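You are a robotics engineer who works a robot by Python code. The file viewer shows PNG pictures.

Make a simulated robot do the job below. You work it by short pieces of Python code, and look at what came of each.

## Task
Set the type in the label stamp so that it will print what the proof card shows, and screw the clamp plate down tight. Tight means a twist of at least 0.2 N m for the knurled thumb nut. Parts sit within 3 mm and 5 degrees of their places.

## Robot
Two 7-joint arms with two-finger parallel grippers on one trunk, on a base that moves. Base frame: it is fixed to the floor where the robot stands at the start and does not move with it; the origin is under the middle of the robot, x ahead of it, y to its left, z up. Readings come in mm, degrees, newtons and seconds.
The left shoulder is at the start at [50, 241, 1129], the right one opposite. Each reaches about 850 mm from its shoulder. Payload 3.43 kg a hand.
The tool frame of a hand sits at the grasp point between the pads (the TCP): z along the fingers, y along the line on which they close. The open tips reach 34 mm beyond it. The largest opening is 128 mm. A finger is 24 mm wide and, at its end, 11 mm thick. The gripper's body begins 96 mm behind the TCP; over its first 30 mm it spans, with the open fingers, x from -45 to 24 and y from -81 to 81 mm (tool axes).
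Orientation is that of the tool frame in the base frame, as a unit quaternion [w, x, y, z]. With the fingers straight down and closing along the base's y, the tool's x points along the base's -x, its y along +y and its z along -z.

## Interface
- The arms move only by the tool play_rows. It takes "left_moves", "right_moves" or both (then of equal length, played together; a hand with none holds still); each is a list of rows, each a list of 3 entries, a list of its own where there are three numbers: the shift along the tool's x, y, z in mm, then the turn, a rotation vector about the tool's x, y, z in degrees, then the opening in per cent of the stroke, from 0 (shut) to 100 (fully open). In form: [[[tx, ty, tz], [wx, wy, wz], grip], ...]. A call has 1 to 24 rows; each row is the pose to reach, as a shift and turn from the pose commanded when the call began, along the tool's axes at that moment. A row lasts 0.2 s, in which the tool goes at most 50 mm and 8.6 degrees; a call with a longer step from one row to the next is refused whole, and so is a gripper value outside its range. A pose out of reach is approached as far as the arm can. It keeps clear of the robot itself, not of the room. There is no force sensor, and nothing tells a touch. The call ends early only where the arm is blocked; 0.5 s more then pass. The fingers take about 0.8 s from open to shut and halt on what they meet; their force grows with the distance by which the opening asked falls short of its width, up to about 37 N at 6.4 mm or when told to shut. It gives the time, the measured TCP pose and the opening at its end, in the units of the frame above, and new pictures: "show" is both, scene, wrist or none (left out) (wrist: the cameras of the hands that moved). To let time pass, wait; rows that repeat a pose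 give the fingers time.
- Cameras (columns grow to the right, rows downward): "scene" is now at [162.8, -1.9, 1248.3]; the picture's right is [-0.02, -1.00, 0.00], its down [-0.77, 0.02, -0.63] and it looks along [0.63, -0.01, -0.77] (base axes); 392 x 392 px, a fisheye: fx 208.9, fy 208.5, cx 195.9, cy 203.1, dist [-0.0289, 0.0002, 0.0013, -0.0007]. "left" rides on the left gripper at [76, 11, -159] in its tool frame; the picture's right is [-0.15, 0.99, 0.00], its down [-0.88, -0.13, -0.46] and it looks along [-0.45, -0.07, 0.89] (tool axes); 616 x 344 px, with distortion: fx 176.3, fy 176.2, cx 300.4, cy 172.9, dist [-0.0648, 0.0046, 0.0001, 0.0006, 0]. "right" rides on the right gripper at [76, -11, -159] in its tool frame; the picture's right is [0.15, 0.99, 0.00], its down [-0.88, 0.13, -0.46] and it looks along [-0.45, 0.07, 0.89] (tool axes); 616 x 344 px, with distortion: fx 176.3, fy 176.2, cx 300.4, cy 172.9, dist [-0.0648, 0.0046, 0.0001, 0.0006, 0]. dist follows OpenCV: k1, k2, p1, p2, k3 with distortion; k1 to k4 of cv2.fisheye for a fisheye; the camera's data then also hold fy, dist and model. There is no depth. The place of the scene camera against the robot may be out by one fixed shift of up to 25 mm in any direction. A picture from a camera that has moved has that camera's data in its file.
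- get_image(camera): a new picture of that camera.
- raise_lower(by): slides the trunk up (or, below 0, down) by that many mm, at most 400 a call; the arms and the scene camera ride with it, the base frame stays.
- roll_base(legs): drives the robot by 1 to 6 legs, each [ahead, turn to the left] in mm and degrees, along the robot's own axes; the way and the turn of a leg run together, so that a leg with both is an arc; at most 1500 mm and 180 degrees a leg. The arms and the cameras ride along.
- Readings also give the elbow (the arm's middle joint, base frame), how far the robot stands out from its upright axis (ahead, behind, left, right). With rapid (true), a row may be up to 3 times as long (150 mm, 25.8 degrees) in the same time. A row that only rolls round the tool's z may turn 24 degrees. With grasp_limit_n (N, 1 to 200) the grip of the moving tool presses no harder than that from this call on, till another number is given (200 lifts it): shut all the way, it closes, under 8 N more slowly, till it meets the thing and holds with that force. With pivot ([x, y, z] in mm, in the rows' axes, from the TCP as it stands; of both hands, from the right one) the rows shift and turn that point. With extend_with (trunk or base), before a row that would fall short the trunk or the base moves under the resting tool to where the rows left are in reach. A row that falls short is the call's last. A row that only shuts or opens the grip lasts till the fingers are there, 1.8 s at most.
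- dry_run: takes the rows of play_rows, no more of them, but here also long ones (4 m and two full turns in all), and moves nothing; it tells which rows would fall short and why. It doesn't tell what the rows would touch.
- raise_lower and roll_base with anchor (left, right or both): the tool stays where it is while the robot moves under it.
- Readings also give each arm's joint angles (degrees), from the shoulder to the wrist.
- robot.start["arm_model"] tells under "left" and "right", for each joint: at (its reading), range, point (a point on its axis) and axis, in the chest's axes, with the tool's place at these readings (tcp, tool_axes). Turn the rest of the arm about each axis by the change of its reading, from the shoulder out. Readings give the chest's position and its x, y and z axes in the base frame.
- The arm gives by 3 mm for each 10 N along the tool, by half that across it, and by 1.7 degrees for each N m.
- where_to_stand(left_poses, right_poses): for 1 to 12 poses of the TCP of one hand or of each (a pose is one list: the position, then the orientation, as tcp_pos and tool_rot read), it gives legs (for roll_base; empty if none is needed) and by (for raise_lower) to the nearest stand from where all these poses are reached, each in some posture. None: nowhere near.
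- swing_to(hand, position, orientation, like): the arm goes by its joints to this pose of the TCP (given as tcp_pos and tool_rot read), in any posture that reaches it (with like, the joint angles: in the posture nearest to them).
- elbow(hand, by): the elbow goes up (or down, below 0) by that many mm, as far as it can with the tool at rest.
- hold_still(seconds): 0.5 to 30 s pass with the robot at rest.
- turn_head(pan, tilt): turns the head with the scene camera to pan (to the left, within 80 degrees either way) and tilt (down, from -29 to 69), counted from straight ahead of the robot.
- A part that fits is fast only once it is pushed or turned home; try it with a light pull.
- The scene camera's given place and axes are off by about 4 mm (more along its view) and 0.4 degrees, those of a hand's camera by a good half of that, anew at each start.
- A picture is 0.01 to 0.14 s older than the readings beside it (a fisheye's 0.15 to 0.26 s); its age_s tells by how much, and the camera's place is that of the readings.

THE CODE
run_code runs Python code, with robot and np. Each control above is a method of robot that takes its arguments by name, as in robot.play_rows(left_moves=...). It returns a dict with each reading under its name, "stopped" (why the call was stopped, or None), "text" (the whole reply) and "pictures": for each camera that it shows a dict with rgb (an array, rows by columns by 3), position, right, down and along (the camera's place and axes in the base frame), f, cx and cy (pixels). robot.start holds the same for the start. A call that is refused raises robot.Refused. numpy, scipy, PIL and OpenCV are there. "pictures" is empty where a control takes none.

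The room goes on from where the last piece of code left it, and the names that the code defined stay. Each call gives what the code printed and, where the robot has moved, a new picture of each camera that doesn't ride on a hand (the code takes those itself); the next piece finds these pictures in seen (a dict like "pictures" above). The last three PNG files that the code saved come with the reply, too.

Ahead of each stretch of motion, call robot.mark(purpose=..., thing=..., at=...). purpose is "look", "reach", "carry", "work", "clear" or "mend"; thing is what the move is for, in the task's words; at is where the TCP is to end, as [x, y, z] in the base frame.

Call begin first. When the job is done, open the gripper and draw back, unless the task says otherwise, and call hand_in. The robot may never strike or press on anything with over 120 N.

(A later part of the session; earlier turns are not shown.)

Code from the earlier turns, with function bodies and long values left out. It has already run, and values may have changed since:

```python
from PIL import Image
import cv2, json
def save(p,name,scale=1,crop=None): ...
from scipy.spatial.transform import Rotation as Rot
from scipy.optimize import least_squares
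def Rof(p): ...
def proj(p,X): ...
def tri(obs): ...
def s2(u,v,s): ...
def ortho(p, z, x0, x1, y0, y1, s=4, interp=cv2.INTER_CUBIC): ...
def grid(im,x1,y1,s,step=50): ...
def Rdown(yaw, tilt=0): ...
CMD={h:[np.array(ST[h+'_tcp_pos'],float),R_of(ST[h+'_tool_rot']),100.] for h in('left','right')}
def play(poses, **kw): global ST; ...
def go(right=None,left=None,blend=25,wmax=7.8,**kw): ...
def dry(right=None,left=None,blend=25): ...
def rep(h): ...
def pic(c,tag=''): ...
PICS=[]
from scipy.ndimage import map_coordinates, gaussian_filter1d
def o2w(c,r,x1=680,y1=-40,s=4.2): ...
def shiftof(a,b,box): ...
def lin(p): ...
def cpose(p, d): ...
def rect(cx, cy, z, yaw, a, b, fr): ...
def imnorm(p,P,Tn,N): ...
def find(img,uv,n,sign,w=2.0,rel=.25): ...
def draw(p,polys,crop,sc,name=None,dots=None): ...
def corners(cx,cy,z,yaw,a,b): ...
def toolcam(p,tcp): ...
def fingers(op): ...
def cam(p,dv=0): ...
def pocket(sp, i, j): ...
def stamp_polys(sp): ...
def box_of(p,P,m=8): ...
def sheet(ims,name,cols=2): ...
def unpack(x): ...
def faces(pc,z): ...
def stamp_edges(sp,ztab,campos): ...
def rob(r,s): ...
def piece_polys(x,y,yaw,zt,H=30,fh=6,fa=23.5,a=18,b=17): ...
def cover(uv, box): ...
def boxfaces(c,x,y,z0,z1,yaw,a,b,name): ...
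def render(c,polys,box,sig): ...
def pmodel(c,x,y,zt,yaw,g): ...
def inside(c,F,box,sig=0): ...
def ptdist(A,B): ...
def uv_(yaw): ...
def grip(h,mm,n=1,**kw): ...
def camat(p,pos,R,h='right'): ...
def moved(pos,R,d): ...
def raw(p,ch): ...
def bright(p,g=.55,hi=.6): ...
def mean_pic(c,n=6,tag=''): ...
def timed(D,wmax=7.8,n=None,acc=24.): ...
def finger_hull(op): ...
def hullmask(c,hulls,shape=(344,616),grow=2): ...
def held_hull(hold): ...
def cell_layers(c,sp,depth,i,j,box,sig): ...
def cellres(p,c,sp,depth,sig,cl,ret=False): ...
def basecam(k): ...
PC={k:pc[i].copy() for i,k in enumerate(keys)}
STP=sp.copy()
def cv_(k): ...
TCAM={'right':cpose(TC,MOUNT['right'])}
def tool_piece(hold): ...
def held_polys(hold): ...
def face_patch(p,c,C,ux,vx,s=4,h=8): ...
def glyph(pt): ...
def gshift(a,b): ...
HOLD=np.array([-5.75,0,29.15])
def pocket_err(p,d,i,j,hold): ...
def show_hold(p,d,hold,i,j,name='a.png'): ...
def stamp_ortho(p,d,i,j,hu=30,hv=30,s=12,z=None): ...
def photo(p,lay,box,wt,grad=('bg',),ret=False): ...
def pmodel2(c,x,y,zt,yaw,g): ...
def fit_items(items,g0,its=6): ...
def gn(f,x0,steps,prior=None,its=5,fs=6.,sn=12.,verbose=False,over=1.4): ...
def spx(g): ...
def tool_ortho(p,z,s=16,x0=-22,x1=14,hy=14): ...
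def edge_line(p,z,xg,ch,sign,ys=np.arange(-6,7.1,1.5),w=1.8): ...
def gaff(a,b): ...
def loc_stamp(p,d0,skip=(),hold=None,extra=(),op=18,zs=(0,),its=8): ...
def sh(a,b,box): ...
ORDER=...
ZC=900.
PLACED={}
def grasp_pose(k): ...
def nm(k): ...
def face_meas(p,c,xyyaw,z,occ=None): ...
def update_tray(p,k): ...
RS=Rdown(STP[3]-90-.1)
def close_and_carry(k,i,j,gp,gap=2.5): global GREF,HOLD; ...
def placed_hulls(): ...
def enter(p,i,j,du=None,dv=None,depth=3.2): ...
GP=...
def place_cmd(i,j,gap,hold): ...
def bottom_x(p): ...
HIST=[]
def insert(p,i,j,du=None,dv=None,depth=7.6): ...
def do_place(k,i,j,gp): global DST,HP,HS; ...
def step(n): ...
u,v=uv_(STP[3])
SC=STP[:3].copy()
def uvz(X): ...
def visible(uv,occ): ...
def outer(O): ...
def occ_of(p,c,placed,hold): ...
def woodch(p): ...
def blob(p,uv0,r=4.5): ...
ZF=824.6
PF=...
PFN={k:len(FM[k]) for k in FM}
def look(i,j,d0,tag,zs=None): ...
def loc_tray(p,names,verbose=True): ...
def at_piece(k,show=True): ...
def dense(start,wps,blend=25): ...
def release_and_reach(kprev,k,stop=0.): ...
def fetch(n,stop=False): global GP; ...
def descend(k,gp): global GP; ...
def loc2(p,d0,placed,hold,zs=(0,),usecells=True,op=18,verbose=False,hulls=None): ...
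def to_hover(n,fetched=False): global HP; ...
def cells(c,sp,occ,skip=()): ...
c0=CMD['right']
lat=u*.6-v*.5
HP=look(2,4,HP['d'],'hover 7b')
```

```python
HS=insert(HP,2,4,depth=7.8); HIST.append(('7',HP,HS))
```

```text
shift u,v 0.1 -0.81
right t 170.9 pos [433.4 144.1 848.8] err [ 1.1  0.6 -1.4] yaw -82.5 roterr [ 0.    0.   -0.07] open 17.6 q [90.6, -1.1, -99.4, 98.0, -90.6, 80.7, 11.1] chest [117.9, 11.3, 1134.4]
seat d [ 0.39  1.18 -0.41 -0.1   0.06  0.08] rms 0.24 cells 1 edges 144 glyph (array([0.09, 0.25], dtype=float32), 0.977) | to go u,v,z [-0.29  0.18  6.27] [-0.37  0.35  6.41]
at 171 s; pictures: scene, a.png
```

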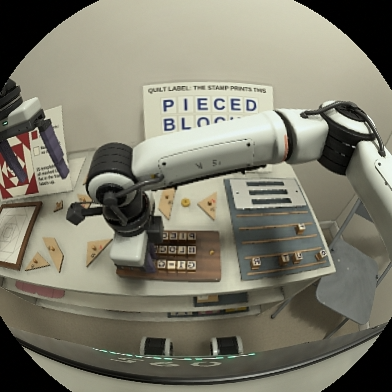

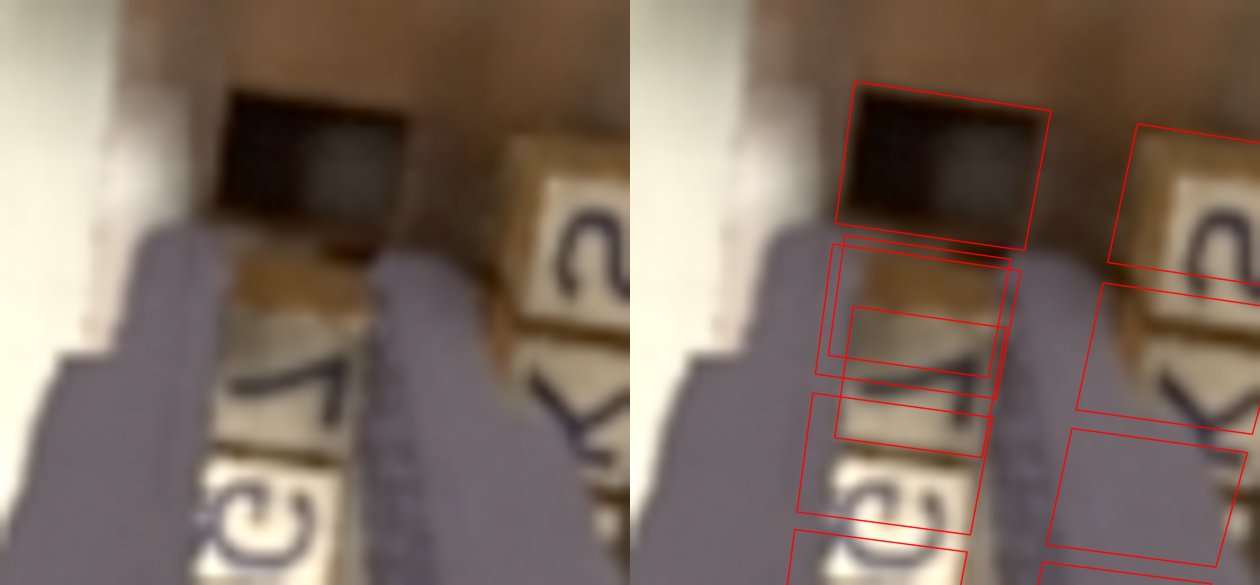

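```python
_outer=outer
def outer(O):
    P,Tn,N,side=_outer(O)
    if O[2]>120: side=np.where(side==2,3,side)   # the left end is no good mark from the last column
    return P,Tn,N,side
DST=np.array([.4,.8,-1.3,-.1,.05,.1])
p,Rg=grasp_pose('hex'); c0=CMD['right']; t=dry([(np.r_[c0[0][:2],ZC-8],c0[1],c0[2]),(np.r_[p[:2],ZC-15],Rg,20),(p,Rg,20)]); print(PC['hex'],t)
if 'every row' in t[1]: to_hover(17)
```

```text
[ 508.77148518 -278.44158694  -66.88018321] (14, 'every row is in reach')
right t 175.3 pos [ 512.8 -278.7  836. ] err [ 0.9 -0.8  0. ] yaw -156.8 roterr [ 0.14 -0.09  0.06] open 27.0 q [88.5, 80.9, -102.3, 125.1, -98.3, 78.9, 31.3] chest [117.9, 10.4, 1138.9]
tray loc [ 0.25 -0.21 -0.07  0.02 -0.03  0.22] ['F', 'R', 'T', 'U'] rms 0.22
hex in tool [-3.26 -0.99 23.5 ] turn -0.22
right t 180.4 pos [427.9 165.3 859.9] err [-1.2 -0.1 -0.8] yaw -82.5 roterr [ 0.01 -0.16 -0.07] open 17.8 q [91.7, -4.8, -98.4, 94.1, -89.1, 81.4, 10.9] chest [118.4, 10.6, 1133.8]
hover hex d [ 0.67  0.11 -0.93 -0.09  0.04 -0.08] rms 0.18 cells 0 edges 74 glyph (array([-0.19, -0.11], dtype=float32), 0.97) | to go u,v,z [-0.22  0.59 -3.67] [-0.22  0.59 -3.67]
bottom edge 8.25
at 180 s; pictures: scene, b.png, a.png, c.png
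```

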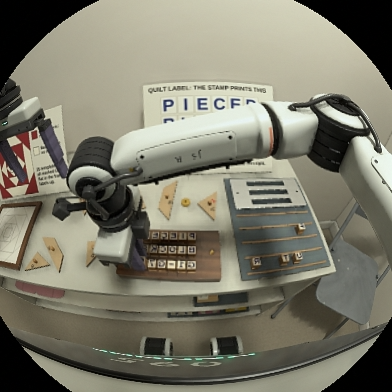

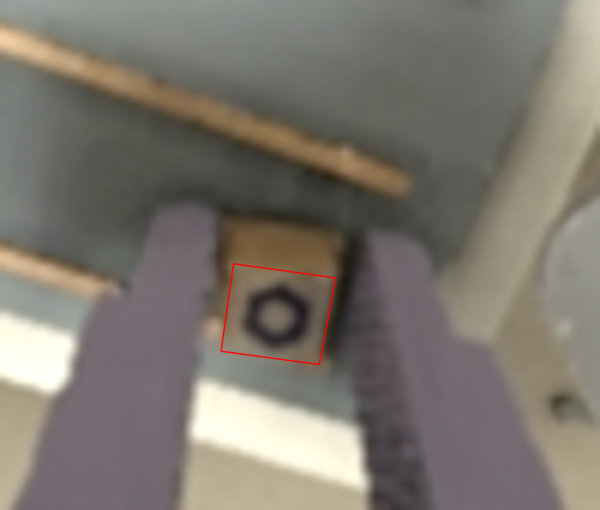

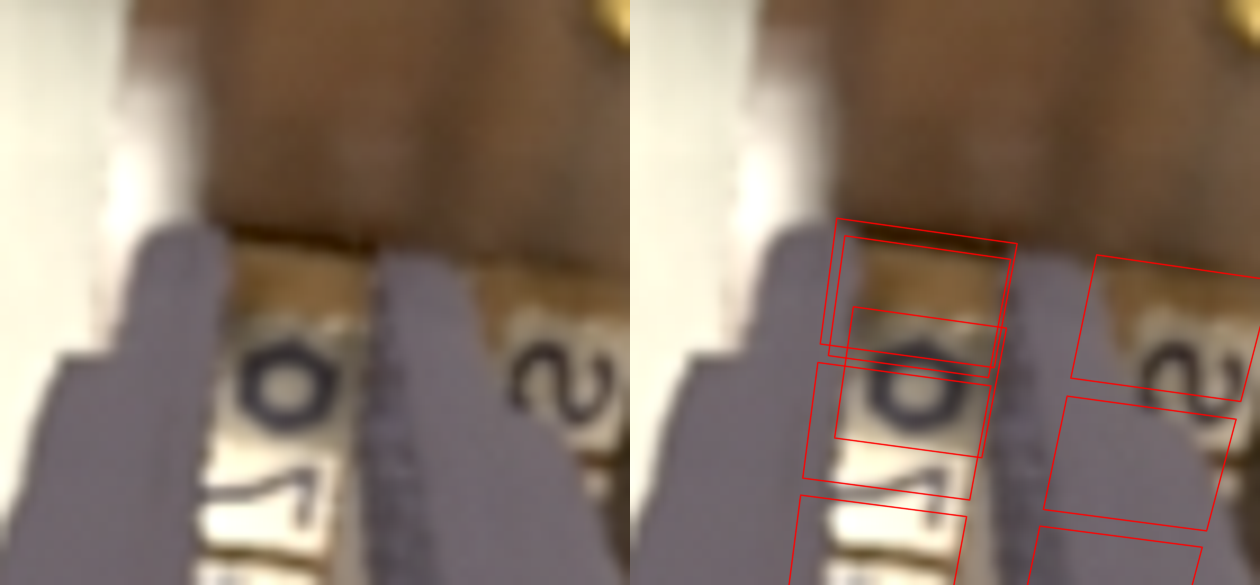

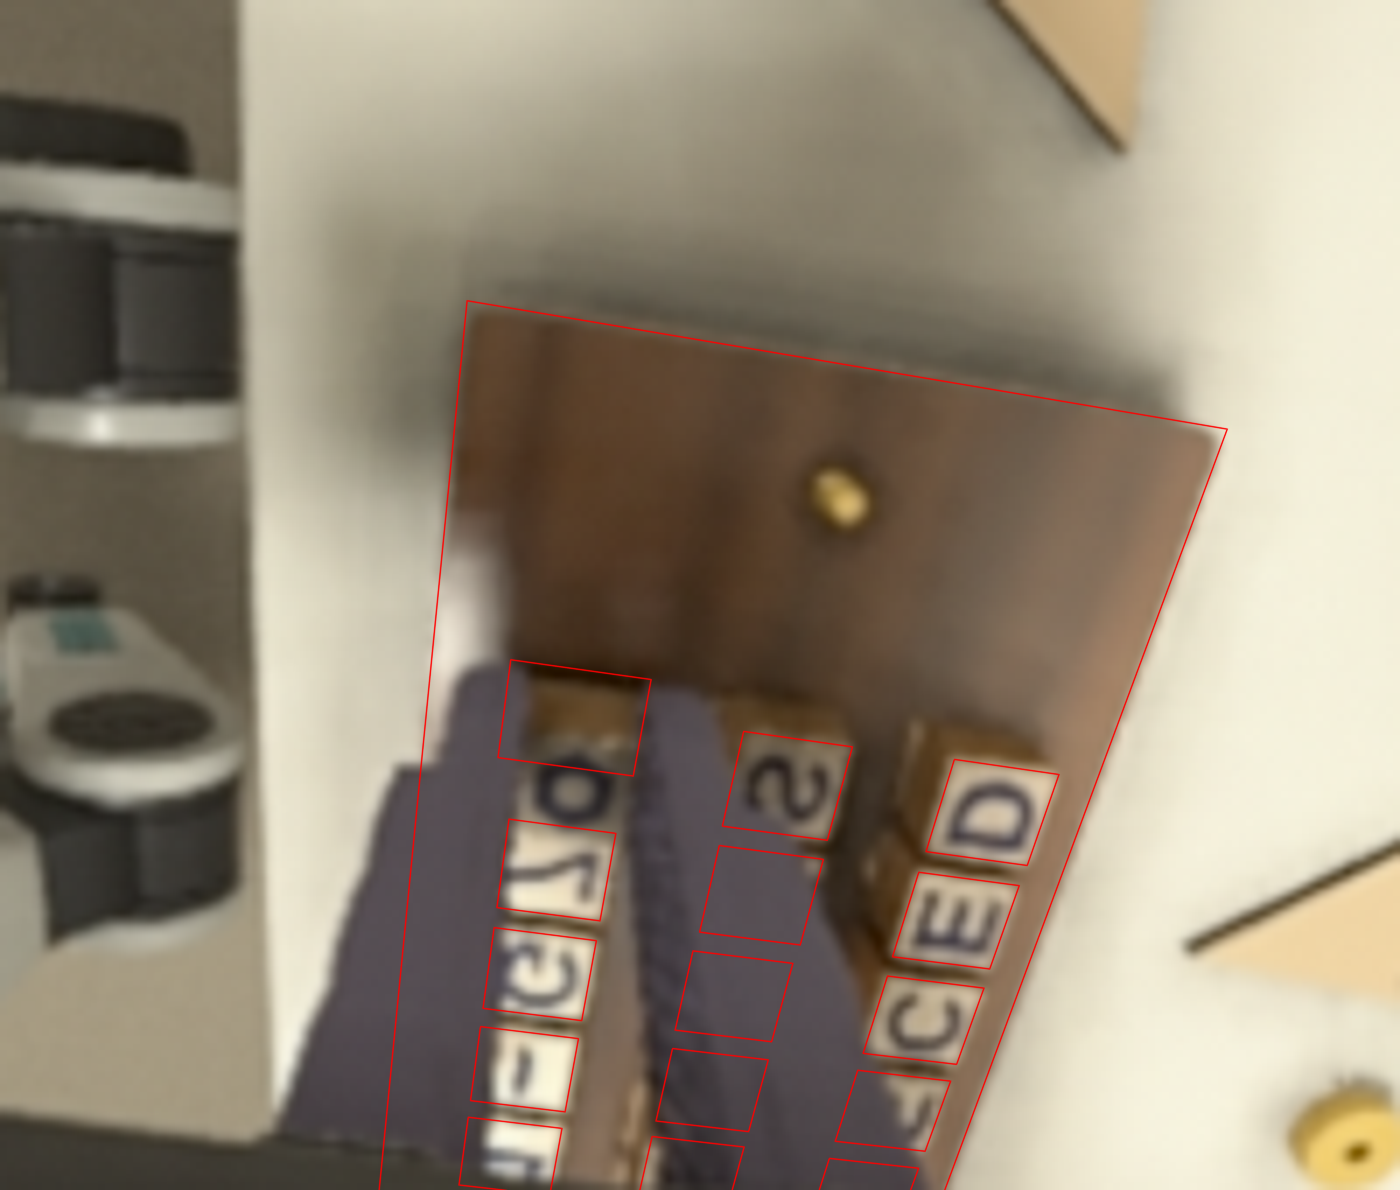

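```python
HS=insert(HP,2,5,du=0.,dv=.65,depth=8.); HIST.append(('hex',HP,HS))
```

```text
shift u,v 0.0 0.65
right t 181.9 pos [428.6 166.2 847.9] err [-0.4  0.1 -1.1] yaw -82.5 roterr [ 0.01 -0.16 -0.07] open 17.8 q [90.6, -5.1, -99.5, 93.6, -90.2, 80.4, 10.8] chest [118.3, 10.5, 1133.8]
seat d [ 0.83 -0.08 -1.36 -0.09  0.05 -0.09] rms 0.21 cells 0 edges 73 glyph (array([-0.16, -0.12], dtype=float32), 0.973) | to go u,v,z [-0.35  0.15  8.43] [-0.35  0.15  8.43]
at 182 s; pictures: scene, a.png
```

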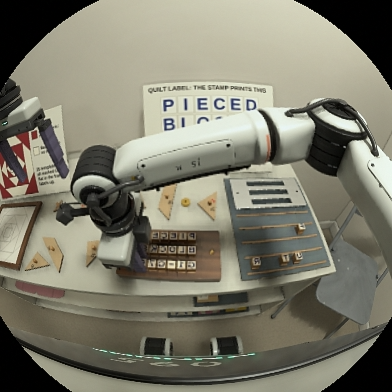

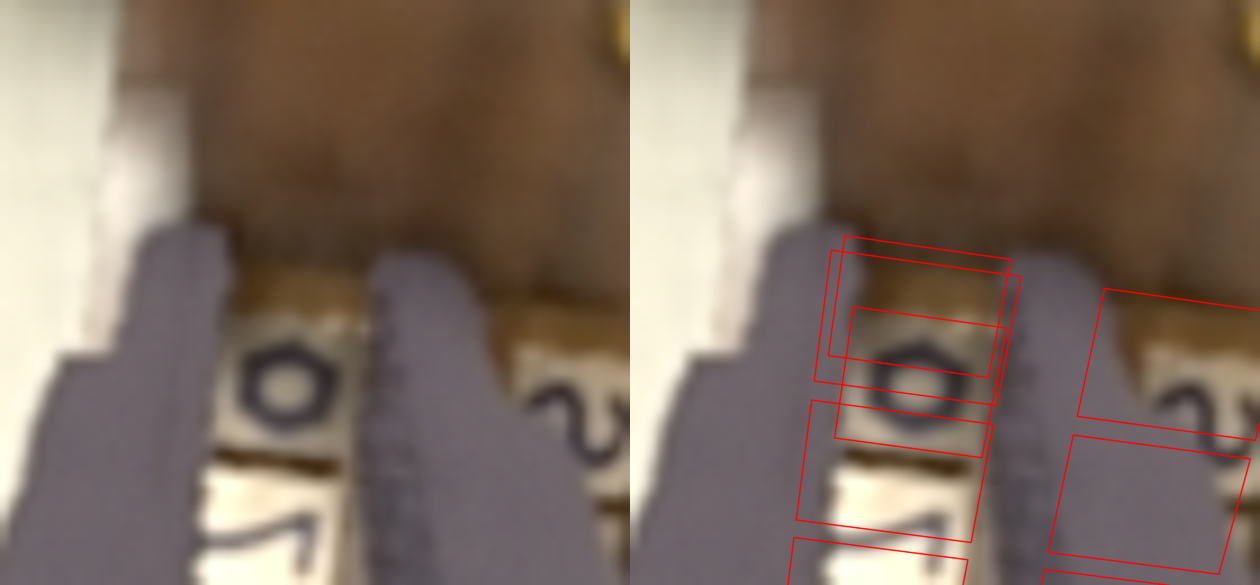

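```python
TAG={p['tag']:p for p in PICS}
def cp(p): return camat(p,*moved(*p['cmd'][:2],p['d']))
save(TAG['at K'],'a.png',2.4); save(TAG['at C1'],'b.png',2.4)
Image.fromarray(grid(ortho(cv_('R2'),800,620,830,-290,10,4.5),830,10,4.5)).save('c.png')
```

```text
at 182 s; pictures: a.png, b.png, c.png
```

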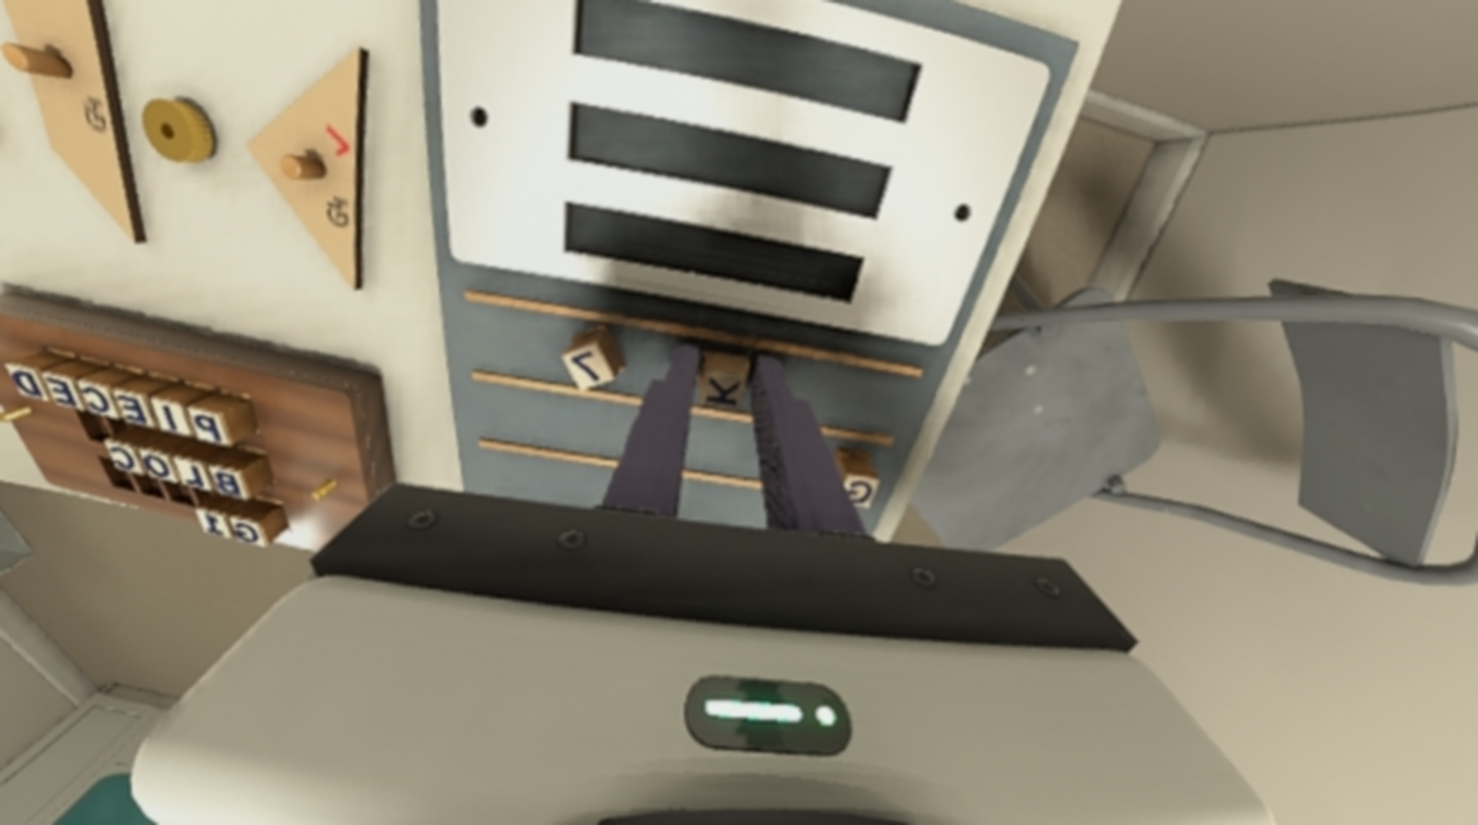

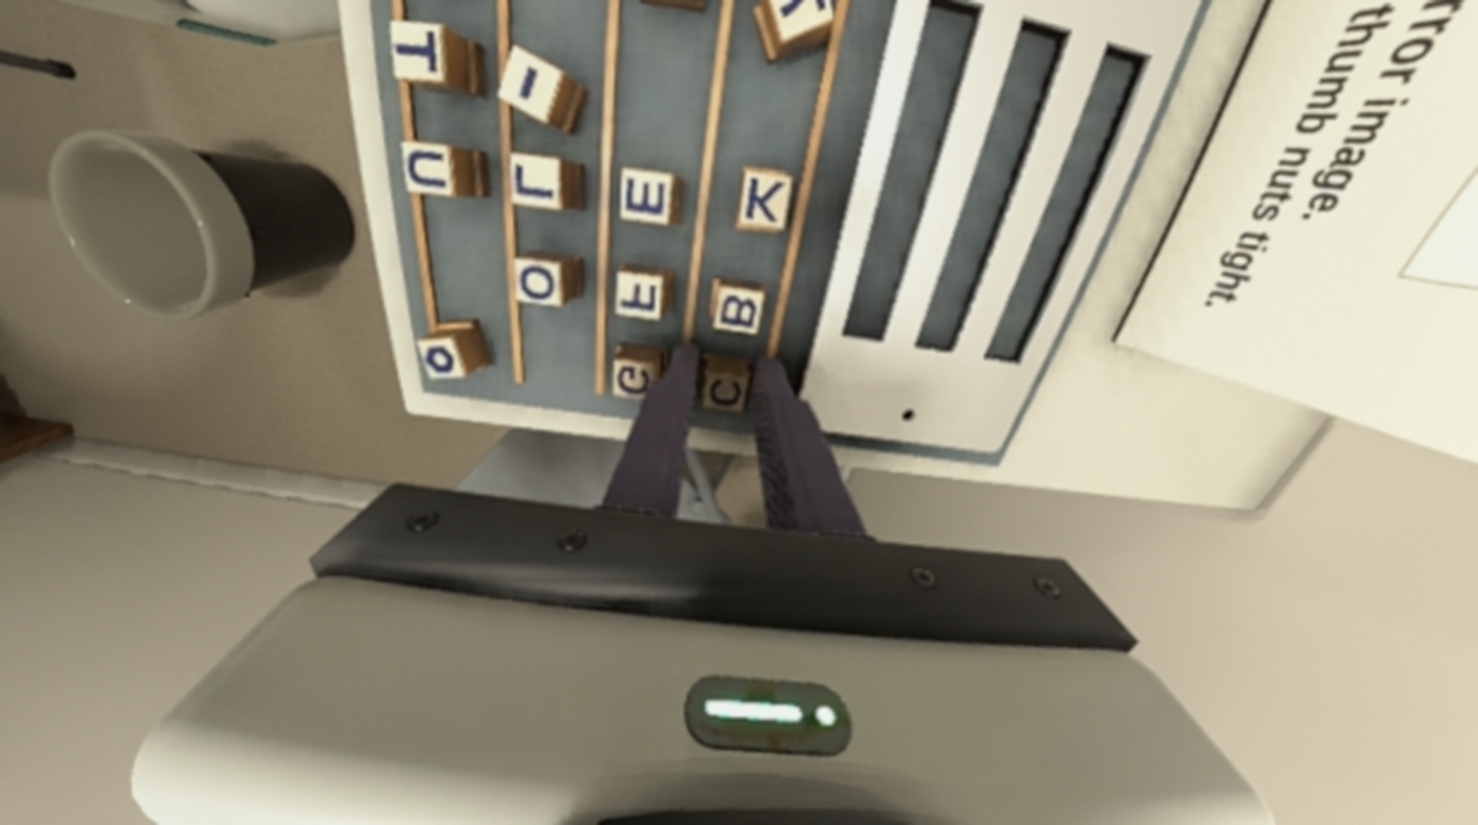

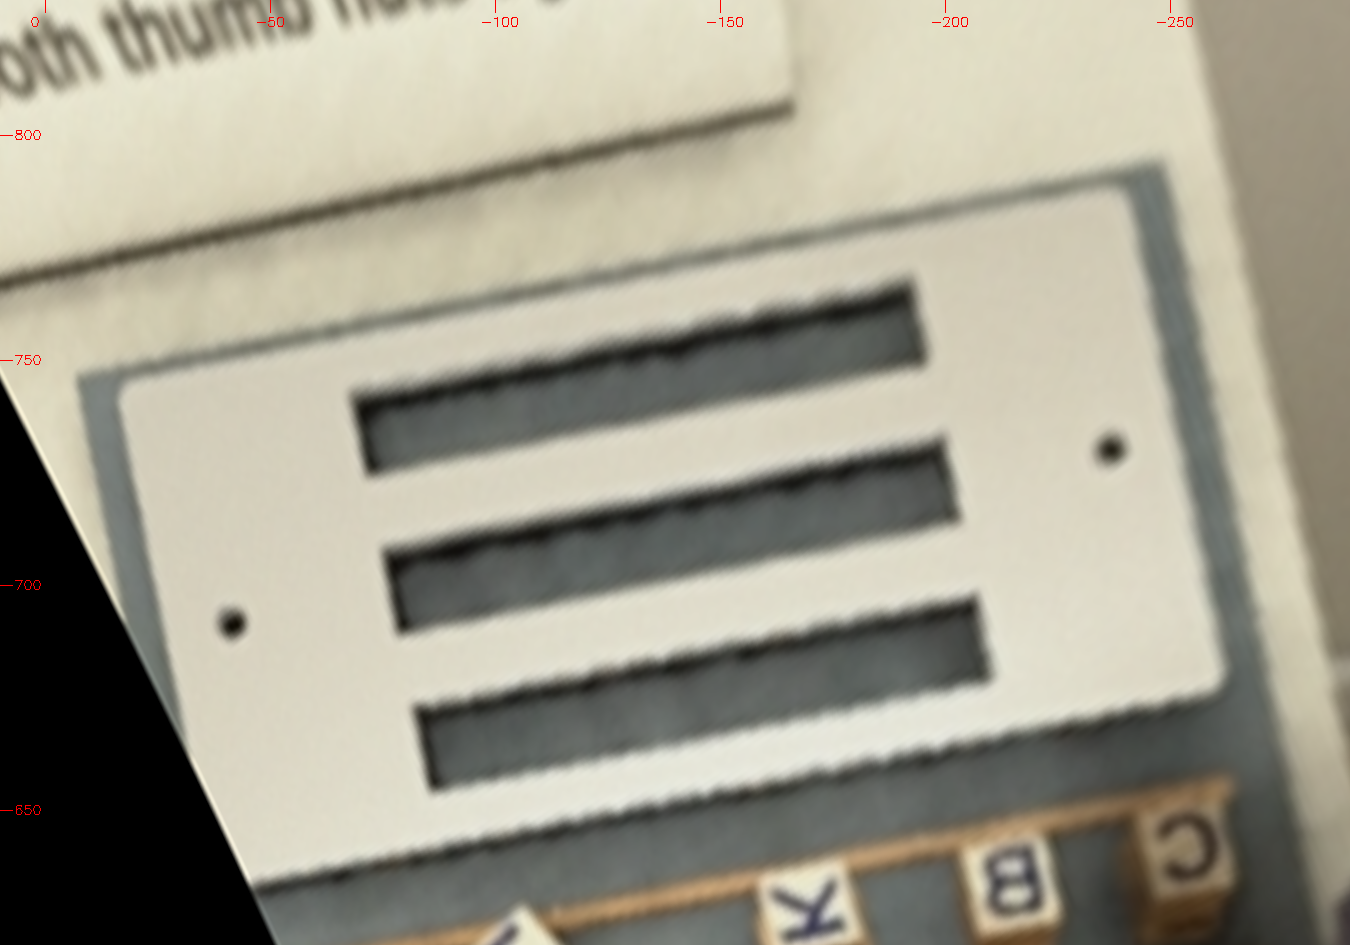

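```python
PV=[cv_('R2'),cv_('G0')]+[cp(TAG['at '+k]) for k in('K','C1','B','E1','E2','7','G1','D')]
def plate_edges(x):
    # x,y,z,yaw,outer a,outer b,slot a,slot b
    uu,vv=uv_(x[3]); P,Tn,N=rect(*x[:4],x[4],x[5],np.linspace(-.88,.88,16)); P=[P];Tn=[Tn];N=[N]; kind=[np.repeat([0,1,2,3],16)]
    for i in(1,0,-1):
        C=np.array(x[:3])+uu*36*i; a,b,c=rect(*C,x[3],x[6],x[7],np.linspace(-.9,.9,12)); m=np.r_[np.arange(24),28,29,30,31,40,41,42,43]
        P.append(a[m]);Tn.append(b[m]);N.append(-c[m]); kind.append(4+np.repeat([0,1,2,3],12)[m])
    return np.vstack(P),np.vstack(Tn),np.vstack(N),np.concatenate(kind)
x=np.array([712.5,-139,798,11.3,115,230,20,128.])
for w in(4,2.5,1.5):
    O=[]
    for c in PV:
        c.pop('lin',None); P,Tn,N,kind=plate_edges(x); uv,n=imnorm(c,P,Tn,N); Xc=(P-c['position'])@Rof(c).T
        uv=np.clip(uv,-50,700); q,ok,g=find(lin(c)[...,1],uv,n,-1,w,.25); ok&=visible(uv,hullmask(TCAM['right'],finger_hull(30),grow=3))&(np.hypot(Xc[:,0],Xc[:,1])/Xc[:,2]<1.5); O.append((c,q,n,ok))
    f=lambda z:np.concatenate([((proj(cpose(c,np.r_[z[8+3*i:11+3*i],0,0,0]),plate_edges(z)[0])-q)*n).sum(1)[ok] for i,(c,q,n,ok) in enumerate(O)]+[z[8:]*1.5])
    o=least_squares(f,np.r_[x,np.zeros(3*len(O))],loss='soft_l1',f_scale=.3); x=o.x[:8]; print(x.round(2),o.fun.std().round(2),[int(a[3].sum()) for a in O])
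PL=x.copy(); pu,pv=uv_(PL[3])
# wall seen through the slots: dark band
for c in(PV[0],PV[3]):
    for nm_,P0_,sgn in(('far slot wall',PL[:3]+pu*(36+PL[6]/2),1),('mid slot wall',PL[:3]+pu*(PL[6]/2),1),('near edge',PL[:3]-pu*PL[4]/2,1)):
        ds=np.arange(-3,17,1.); pr=[np.mean(map_coordinates(raw(c,1)*255,proj(c,P0_+np.linspace(-45,15,20)[:,None]*pv-[0,0,dz]).T[::-1],order=3)) for dz in ds]
        print(nm_,np.round(pr).astype(int))
print('card top right',tri([(cv_('S0'),s2(667,208,3)),(cv_('S3'),s2(820,250,3))]))
print('card top left',tri([(cv_('S0'),(125.5,78.5)),(cv_('S3'),s2(428,251,3))]))
print('card bottom right',tri([(cv_('R2'),s2(941,280,2)),(cp(TAG['at C1']),s2(1116,341,2.4))]))
draw(PV[2],[corners(*PL[:4],PL[4],PL[5])]+[corners(*(PL[:3]+pu*36*i),PL[3],PL[6],PL[7]) for i in(1,0,-1)],(160,0,460,160),5,'a.png')
sheet([draw(TAG['at K'],[],(50,30,100,80),10),draw(TAG['at K'],[],(112,180,162,230),10),draw(TAG['at K'],[],(175,25,225,75),10),draw(PV[3],[],(320,120,370,170),10),draw(TAG['at 1'],[],(382,40,432,90),10),draw(TAG['at 1'],[],(392,165,442,215),10)],'b.png',3)
```

```text
[ 711.91 -138.66  798.59   11.26  114.96  230.08   20.39  129.35] 0.25 [142, 110, 142, 126, 125, 106, 138, 35, 128, 79]
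[ 711.89 -138.66  798.62   11.26  114.96  230.04   20.4   129.32] 0.25 [142, 108, 142, 126, 125, 106, 138, 35, 126, 79]
[ 711.82 -138.65  798.72   11.26  114.92  229.92   20.4   129.25] 0.19 [142, 103, 137, 126, 125, 104, 138, 35, 121, 79]
far slot wall [209 205 194 174 147 115  81  52  37  39  52  68  80  89  93  96  97  97
  98  98]
mid slot wall [215 212 200 176 143 106  72  48  38  42  54  67  77  84  88  91  93  94
  95  96]
near edge [221 209 192 170 144 119  96  79  70  67  70  76  82  88  92  95  97  99
 100 101]
far slot wall [216 213 196 165 129  93  57  30  24  36  56  74  87  94  96  98  99 100
 100 101]
mid slot wall [225 219 200 167 128  90  59  41  39  49  63  75  83  88  91  92  94  95
  97  98]
near edge [217 204 187 167 146 126 107  92  80  72  68  66  65  66  67  68  69  70
  70  70]
card top right (array([ 988.34685032, -136.23373742, 1043.53937214]), [array([ 0.2, -0.4]), array([-0.2,  0.4])])
card top left (array([ 385.20949274,   64.13825724, 1191.41920251]), [array([-6.6, -8.9]), array([11.7, 18.5])])
card bottom right (array([ 799.54399674, -165.93493955,  809.16663322]), [array([-0.3, -0.3]), array([0.4, 0.4])])
at 182 s; pictures: a.png, b.png
```

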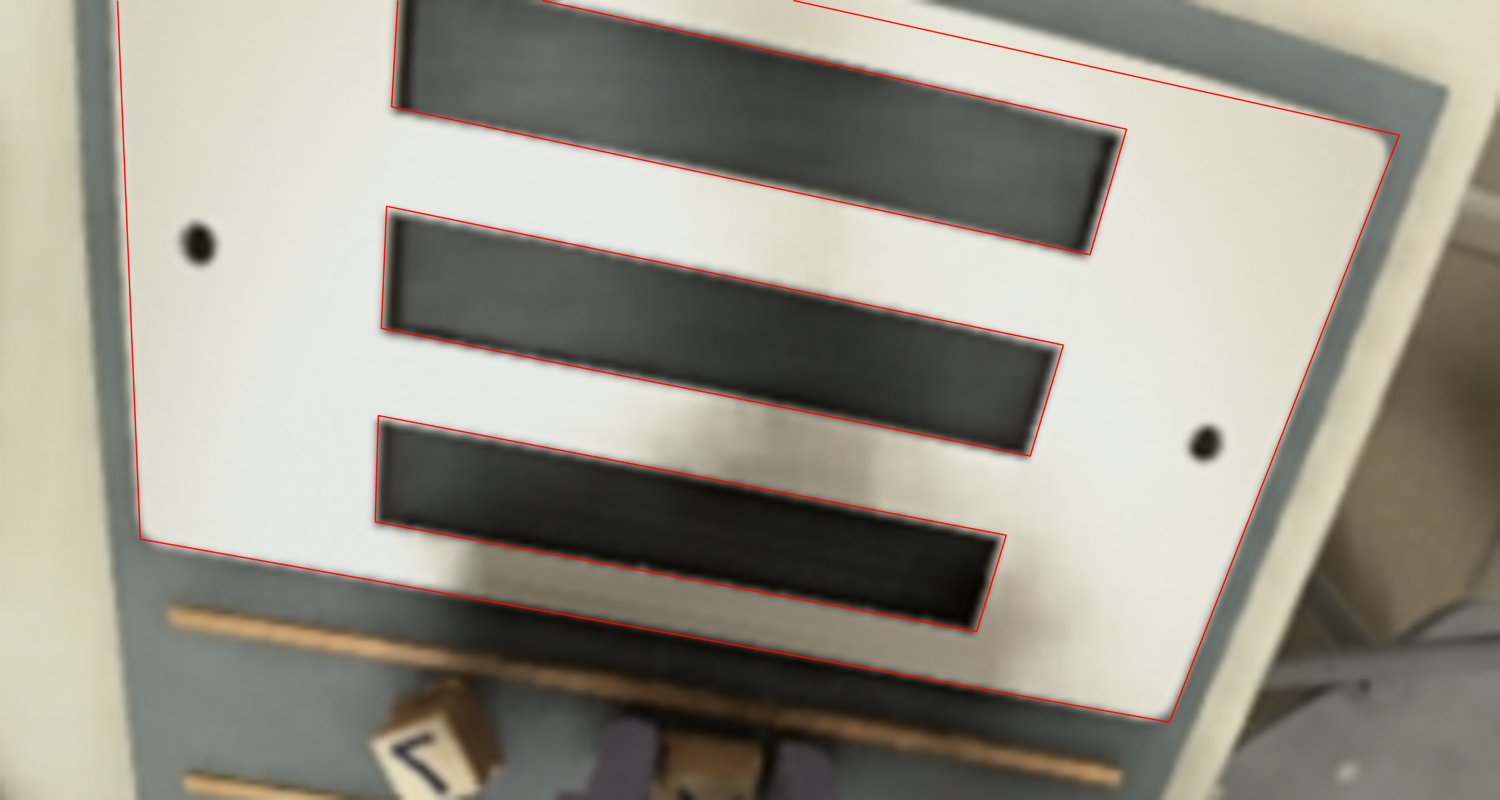

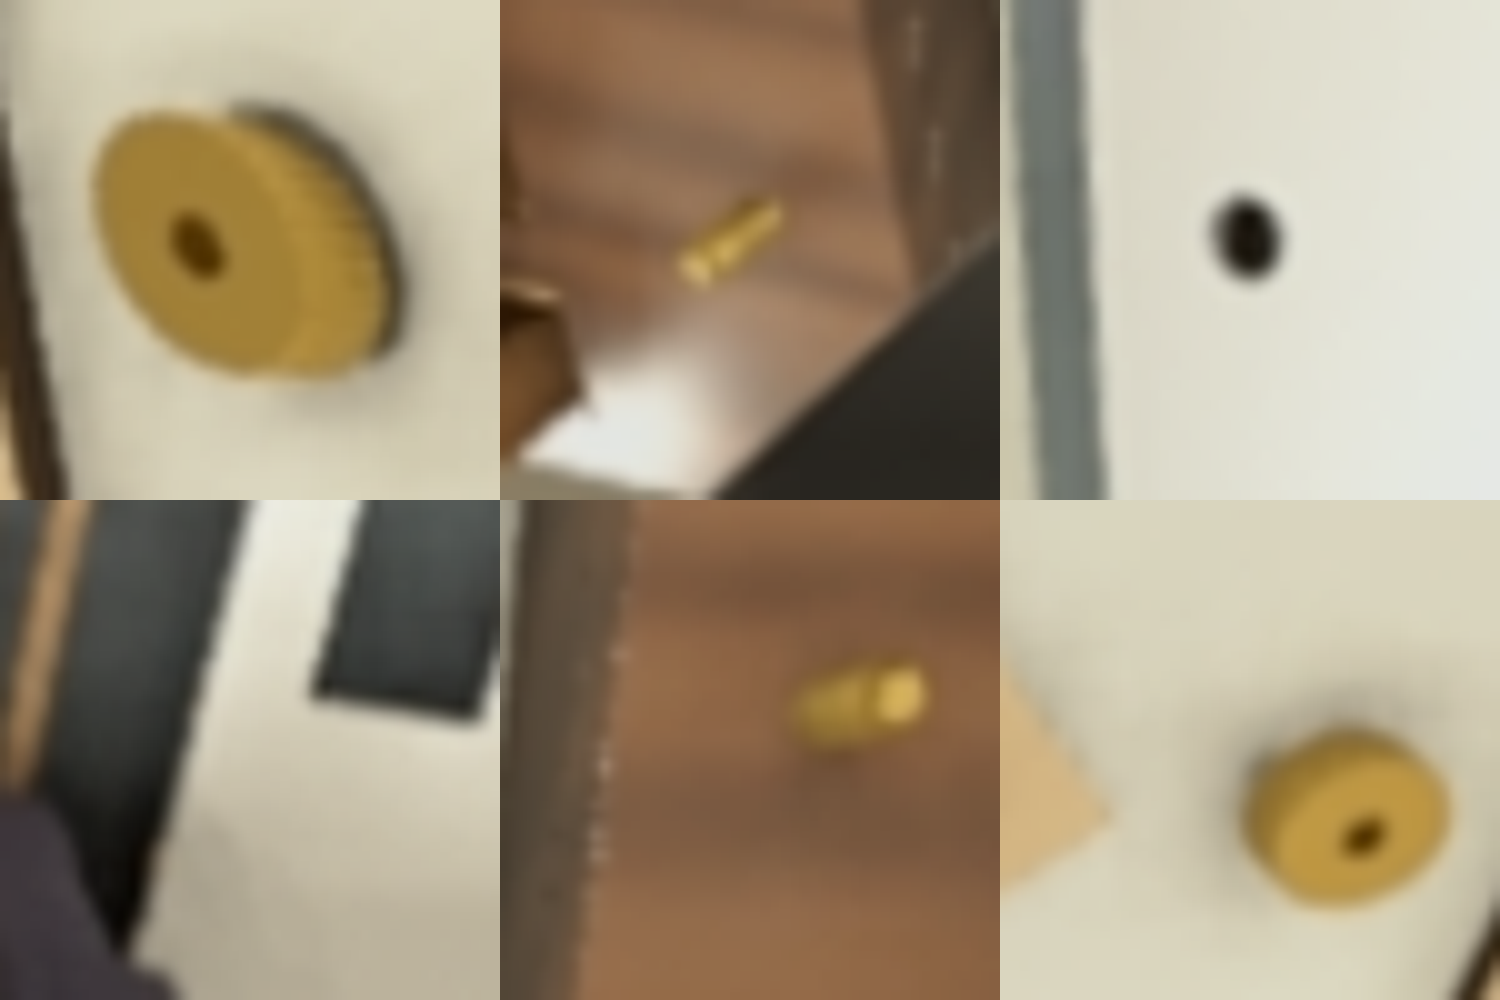

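```python
c0=CMD['right']; robot.mark(purpose='clear',thing='type hexagon',at=c0[0].round(1).tolist())
grip('right',23); PLACED['hex']=(2,5); c0=CMD['right']
robot.mark(purpose='reach',thing='clamp plate',at=[712,-139,826.5])
go([(c0[0]+[0,0,20],c0[1],c0[2],20),(np.r_[c0[0][:2],900],c0[1],c0[2]),((492,52,925),RS,100)]); rep('right')
PR=mean_pic('right',6,'proof')
def loc_free(p,d0,op=128):
    global occ_of
    keep=occ_of
    def occ2(p,c,placed,hold):
        hs=[np.vstack([corners(*pocket(STP,i,j)[:2],z,STP[3],20,19) for z in(STP[2],STP[2]+18.5)]) for i,j in placed]
        o=hullmask(TCAM['right'],finger_hull(op),grow=3); return o,hullmask(c,hs,grow=3)|o
    occ_of=occ2
    try: return loc2(p,d0,PLACED,None,usecells=False)
    finally: occ_of=keep
d,_,_,ne,sd=loc_free(PR,DST); PR['d']=d; print(d.round(2),ne,sd); c=cp(PR)
for k,i,j in ORDER:
    r_=face_meas(PR,c,np.r_[pocket(STP,i,j)[:2],STP[3]],ZF)
    if r_ is not None:
        print(k,(uvz(np.r_[r_[:2],0])-uvz(pocket(STP,i,j)))[0,:2].round(2),round(r_[2]-STP[3],1),'earlier',(uvz(np.r_[PF[k][:2],0])-uvz(pocket(STP,i,j)))[0,:2].round(2) if k in PF else None)
        n=min(PFN.get(k,0),3); PF[k]=(PF.get(k,r_)*n+r_)/(n+1); PFN[k]=n+1
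    else: print(k,'no fit')
def stamp_view(c,z,s=6,hu=75,hv=130):
    U,V=np.meshgrid(np.arange(hu,-hu,-1/s),np.arange(hv,-hv,-1/s),indexing='ij'); uv=proj(c,np.r_[SC[:2],z]+U.ravel()[:,None]*u+V.ravel()[:,None]*v).astype(np.float32)
    return cv2.remap(np.clip(c['rgb'],0,255).astype(np.uint8),uv[:,0].reshape(U.shape),uv[:,1].reshape(U.shape),cv2.INTER_CUBIC)
I=stamp_view(c,ZF,5); Image.fromarray(np.vstack([I,I[:,::-1]])).save('a.png')
save(pic('scene'),'b.png',6,(110,75,290,290))
```

```text
right t 184.7 pos [491.1  53.6 924.3] err [-0.9  1.6 -0.7] yaw -82.3 roterr [-0.09  0.08  0.09] open 127.6 q [97.3, 18.3, -92.9, 107.1, -83.5, 87.4, 0.5] chest [118.3, 10.5, 1133.8]
[-0.09  1.89 -0.85 -0.09  0.02  0.15] 547 0.22799594453835118
P [-0.07  0.51] 1.1 earlier [-0.35  0.62]
I [0.07 0.28] 0.5 earlier [-0.04  0.07]
E1 [-0.02  0.52] 0.8 earlier [0.03 0.38]
C1 [0.15 0.24] 0.1 earlier [0.04 0.26]
E2 [0.08 0.28] 0.2 earlier [-0.15  0.29]
B [0.29 0.55] 0.7 earlier None
L [0.18 0.58] 0.4 earlier [0.13 0.55]
O [0.36 0.43] 0.2 earlier [0.19 0.33]
G2 no fit
1 no fit
D [0.07 0.18] 0.8 earlier [0.01 0.25]
C2 [0.18 0.44] 0.6 earlier [-0.11  0.41]
K [0.16 0.07] 0.3 earlier [0.32 0.29]
S [ 0.04 -0.49] 0.6 earlier [ 0.13 -0.11]
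- [0.03 0.09] 2.7 earlier None
G1 [-0.05  0.25] 1.4 earlier None
7 [-0.1   0.09] 0.4 earlier None
hex [-0.06 -0.09] 0.7 earlier None
at 185 s; pictures: scene, a.png, b.png
```

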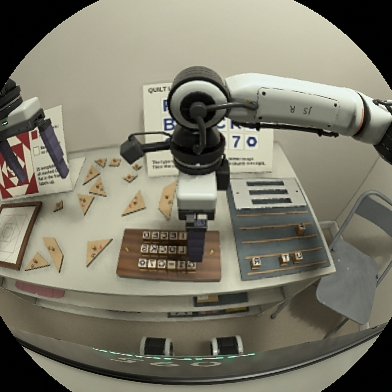

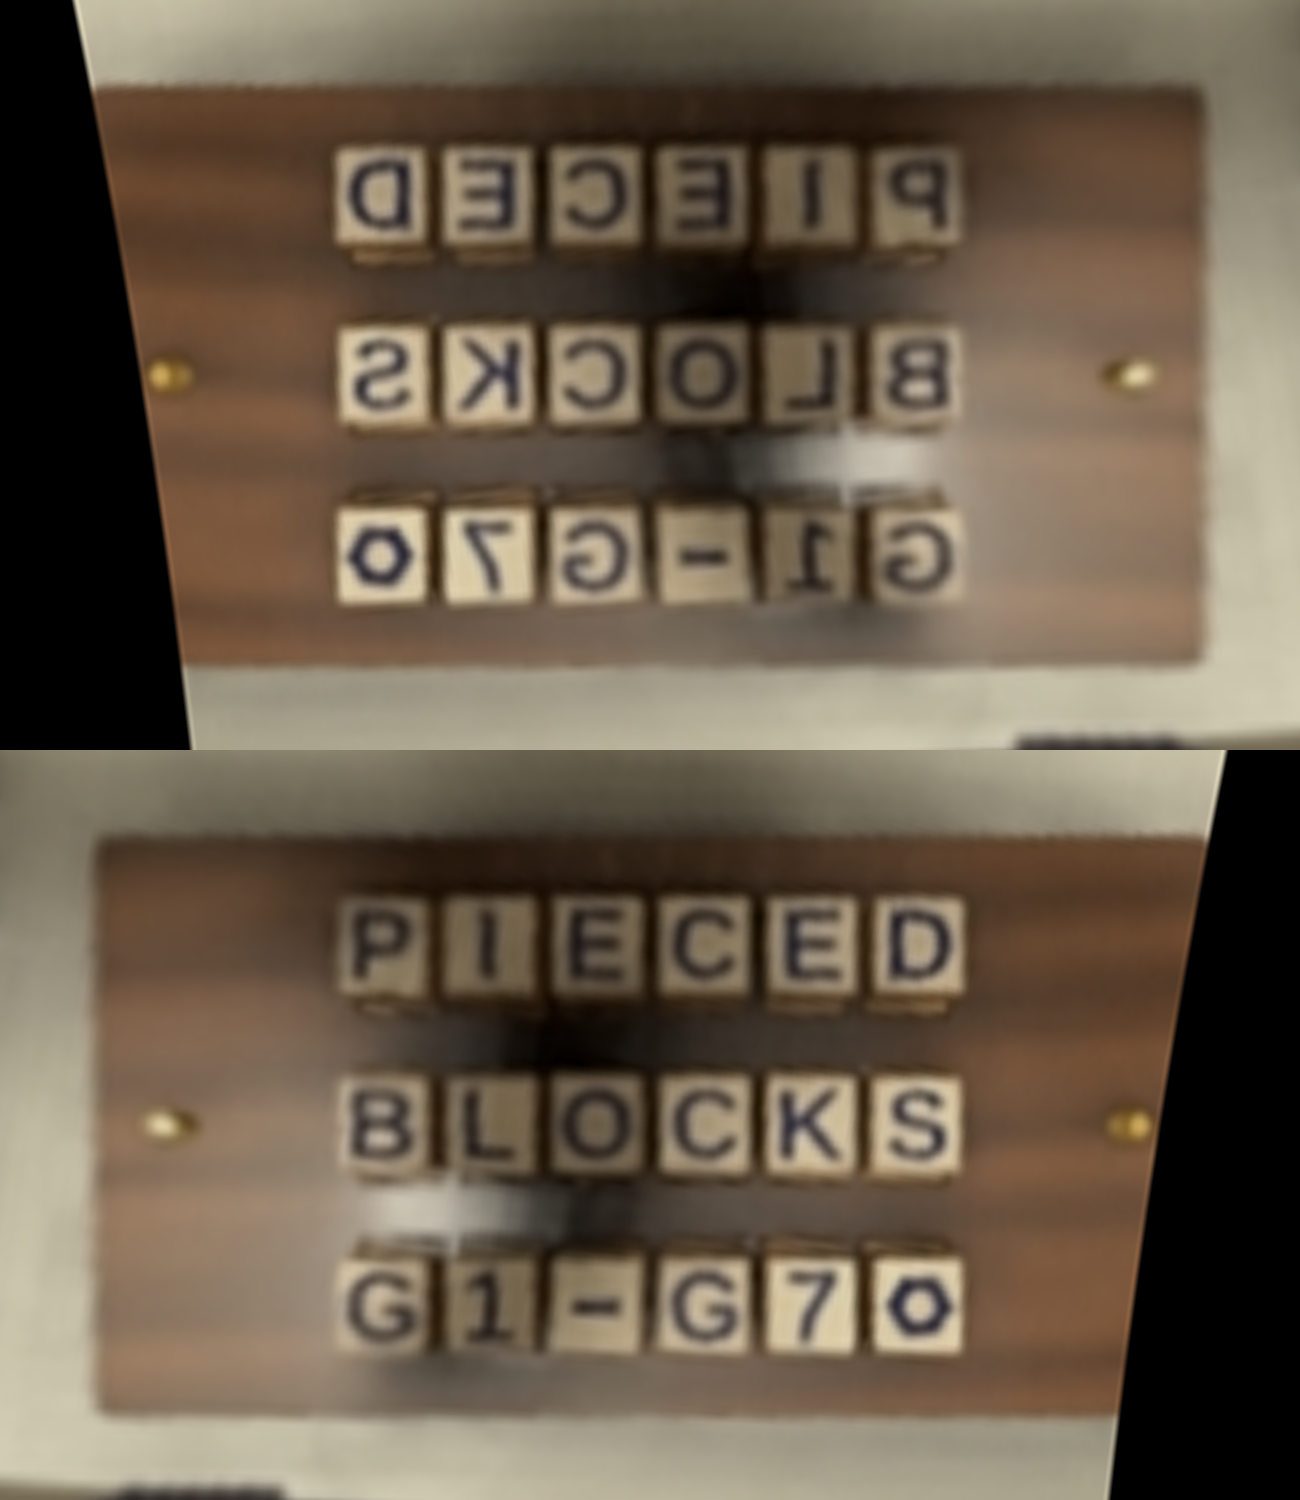

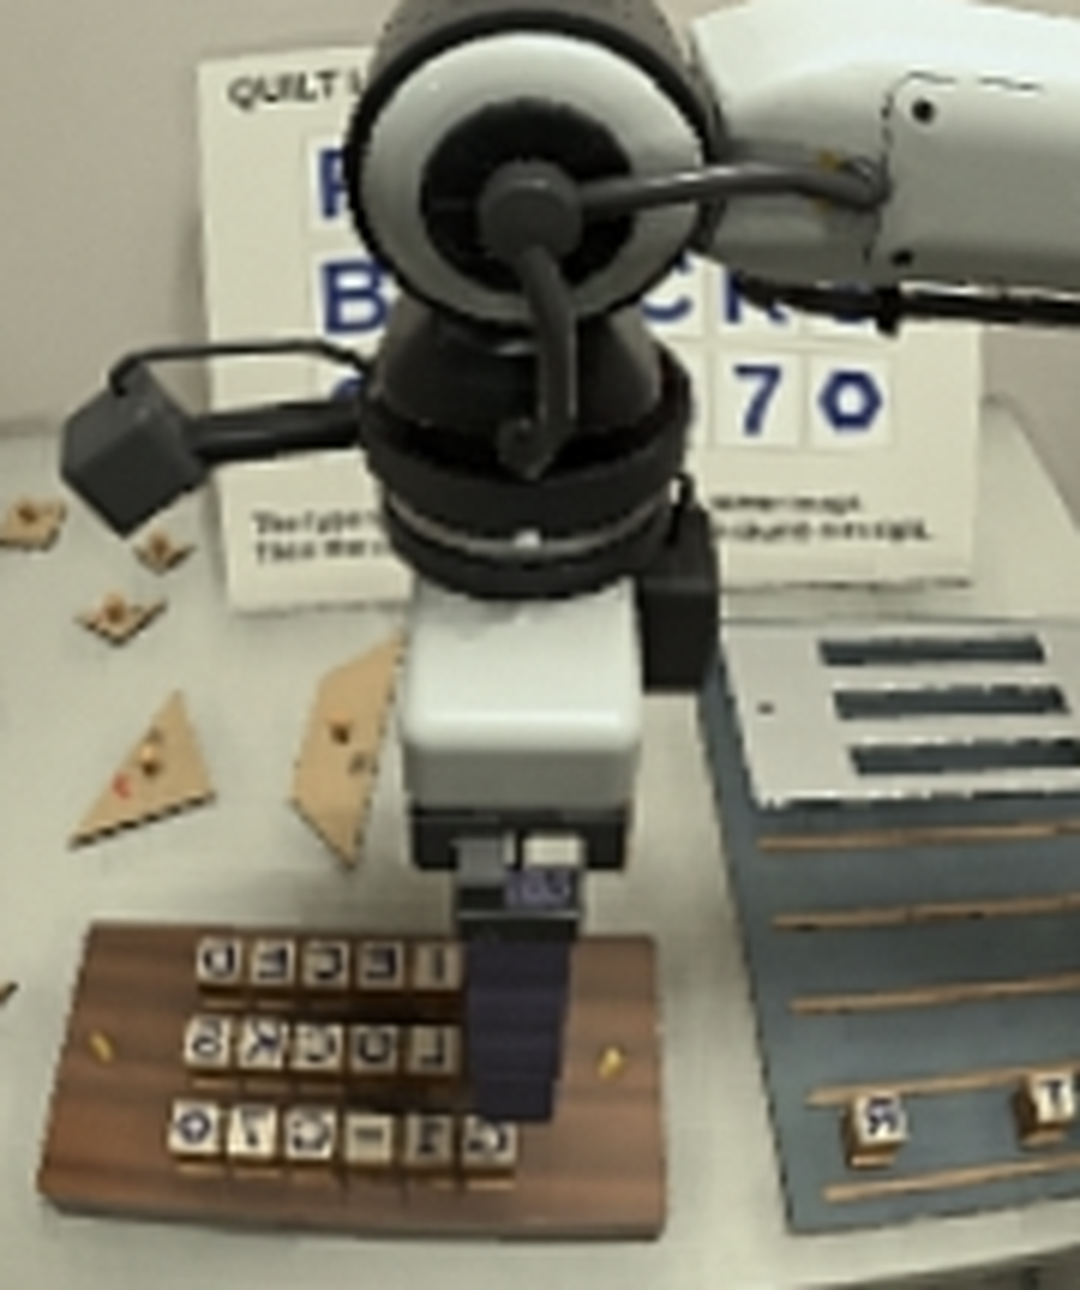

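```python
RP=Rdown(PL[3]-90); pg=np.r_[PL[:2]-[.1,.6],826.5]; c0=CMD['right']
w=[(np.r_[pg[:2],900],RP,100),(pg+[0,0,20],RP,100,24),(pg,RP,100,12)]
t=dry(w); print(t)
def plate_in(c,x0,op,sides=None,ws=(3,2,1.4),fix=None,shape=PL,mask=None):
    # c: camera in the tool frame ; x: plate centre x,y,z(top) and three small turns, in the tool frame
    Pm,Tm,Nm,kind=plate_edges(np.r_[0,0,0,0,shape[4:]]); B=np.array([[0,1,0],[1,0,0],[0,0,-1.]])   # plate u->tool y, v->tool x
    def W(x,A,pt=True): return Rot.from_rotvec(np.radians(x[3:6])).apply(A@B)+(x[:3] if pt else 0)
    x=np.array(x0,float); occ=hullmask(TCAM['right'],finger_hull(op),grow=3); c.pop('lin',None)
    for w in ws:
        uv,n=imnorm(c,W(x,Pm),W(x,Tm,0),W(x,Nm,0)); uv=np.clip(uv,-50,700); q,ok,g=find(lin(c)[...,2],uv,n,-1,w,.25); ok&=visible(uv,occ)
        if mask is not None: ok&=mask(Pm,kind)
        f=lambda z:np.r_[((proj(c,W(z,Pm))-q)*n).sum(1)[ok]/.3,(z-x0)/(np.r_[3,3,3,1,1,1] if fix is None else fix)]
        o=least_squares(f,x,loss='soft_l1'); x=o.x
    polys=[W(x,P) for P in [corners(0,0,0,0,shape[4],shape[5])]+[corners(36*i,0,0,0,shape[6],shape[7]) for i in(1,0,-1)]]
    return x,int(ok.sum()),float(o.fun[:-6].std()*.3),polys,W
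def densify(P,n=12): return np.vstack([np.linspace(P[i],P[(i+1)%len(P)],n,endpoint=False) for i in range(len(P))])
if 'every row' in t[1]:
    go(w); rep('right'); GPL=mean_pic('right',5,'at plate'); tc=dict(TCAM['right'],rgb=GPL['rgb'])
    x,n,sd,polys,_=plate_in(tc,np.r_[0,0,27.4,0,0,0],127.6); print(x.round(2),n,sd); XPL=x
    draw(tc,[densify(P) for P in polys],(170,0,450,230),5,'a.png')
```

```text
(12, 'every row is in reach')
right t 187.5 pos [ 711.  -138.4  825.3] err [-0.7  0.9 -1.2] yaw -79.0 roterr [-0.23 -0.1  -0.23] open 127.6 q [84.5, 35.7, -96.4, 72.0, -91.4, 79.6, -54.6] chest [117.2, 9.0, 1145.0]
[-0.37 -0.19 27.14 -0.17 -0.09 -0.3 ] 115 0.17668607857814708
at 187 s; pictures: scene, a.png
```

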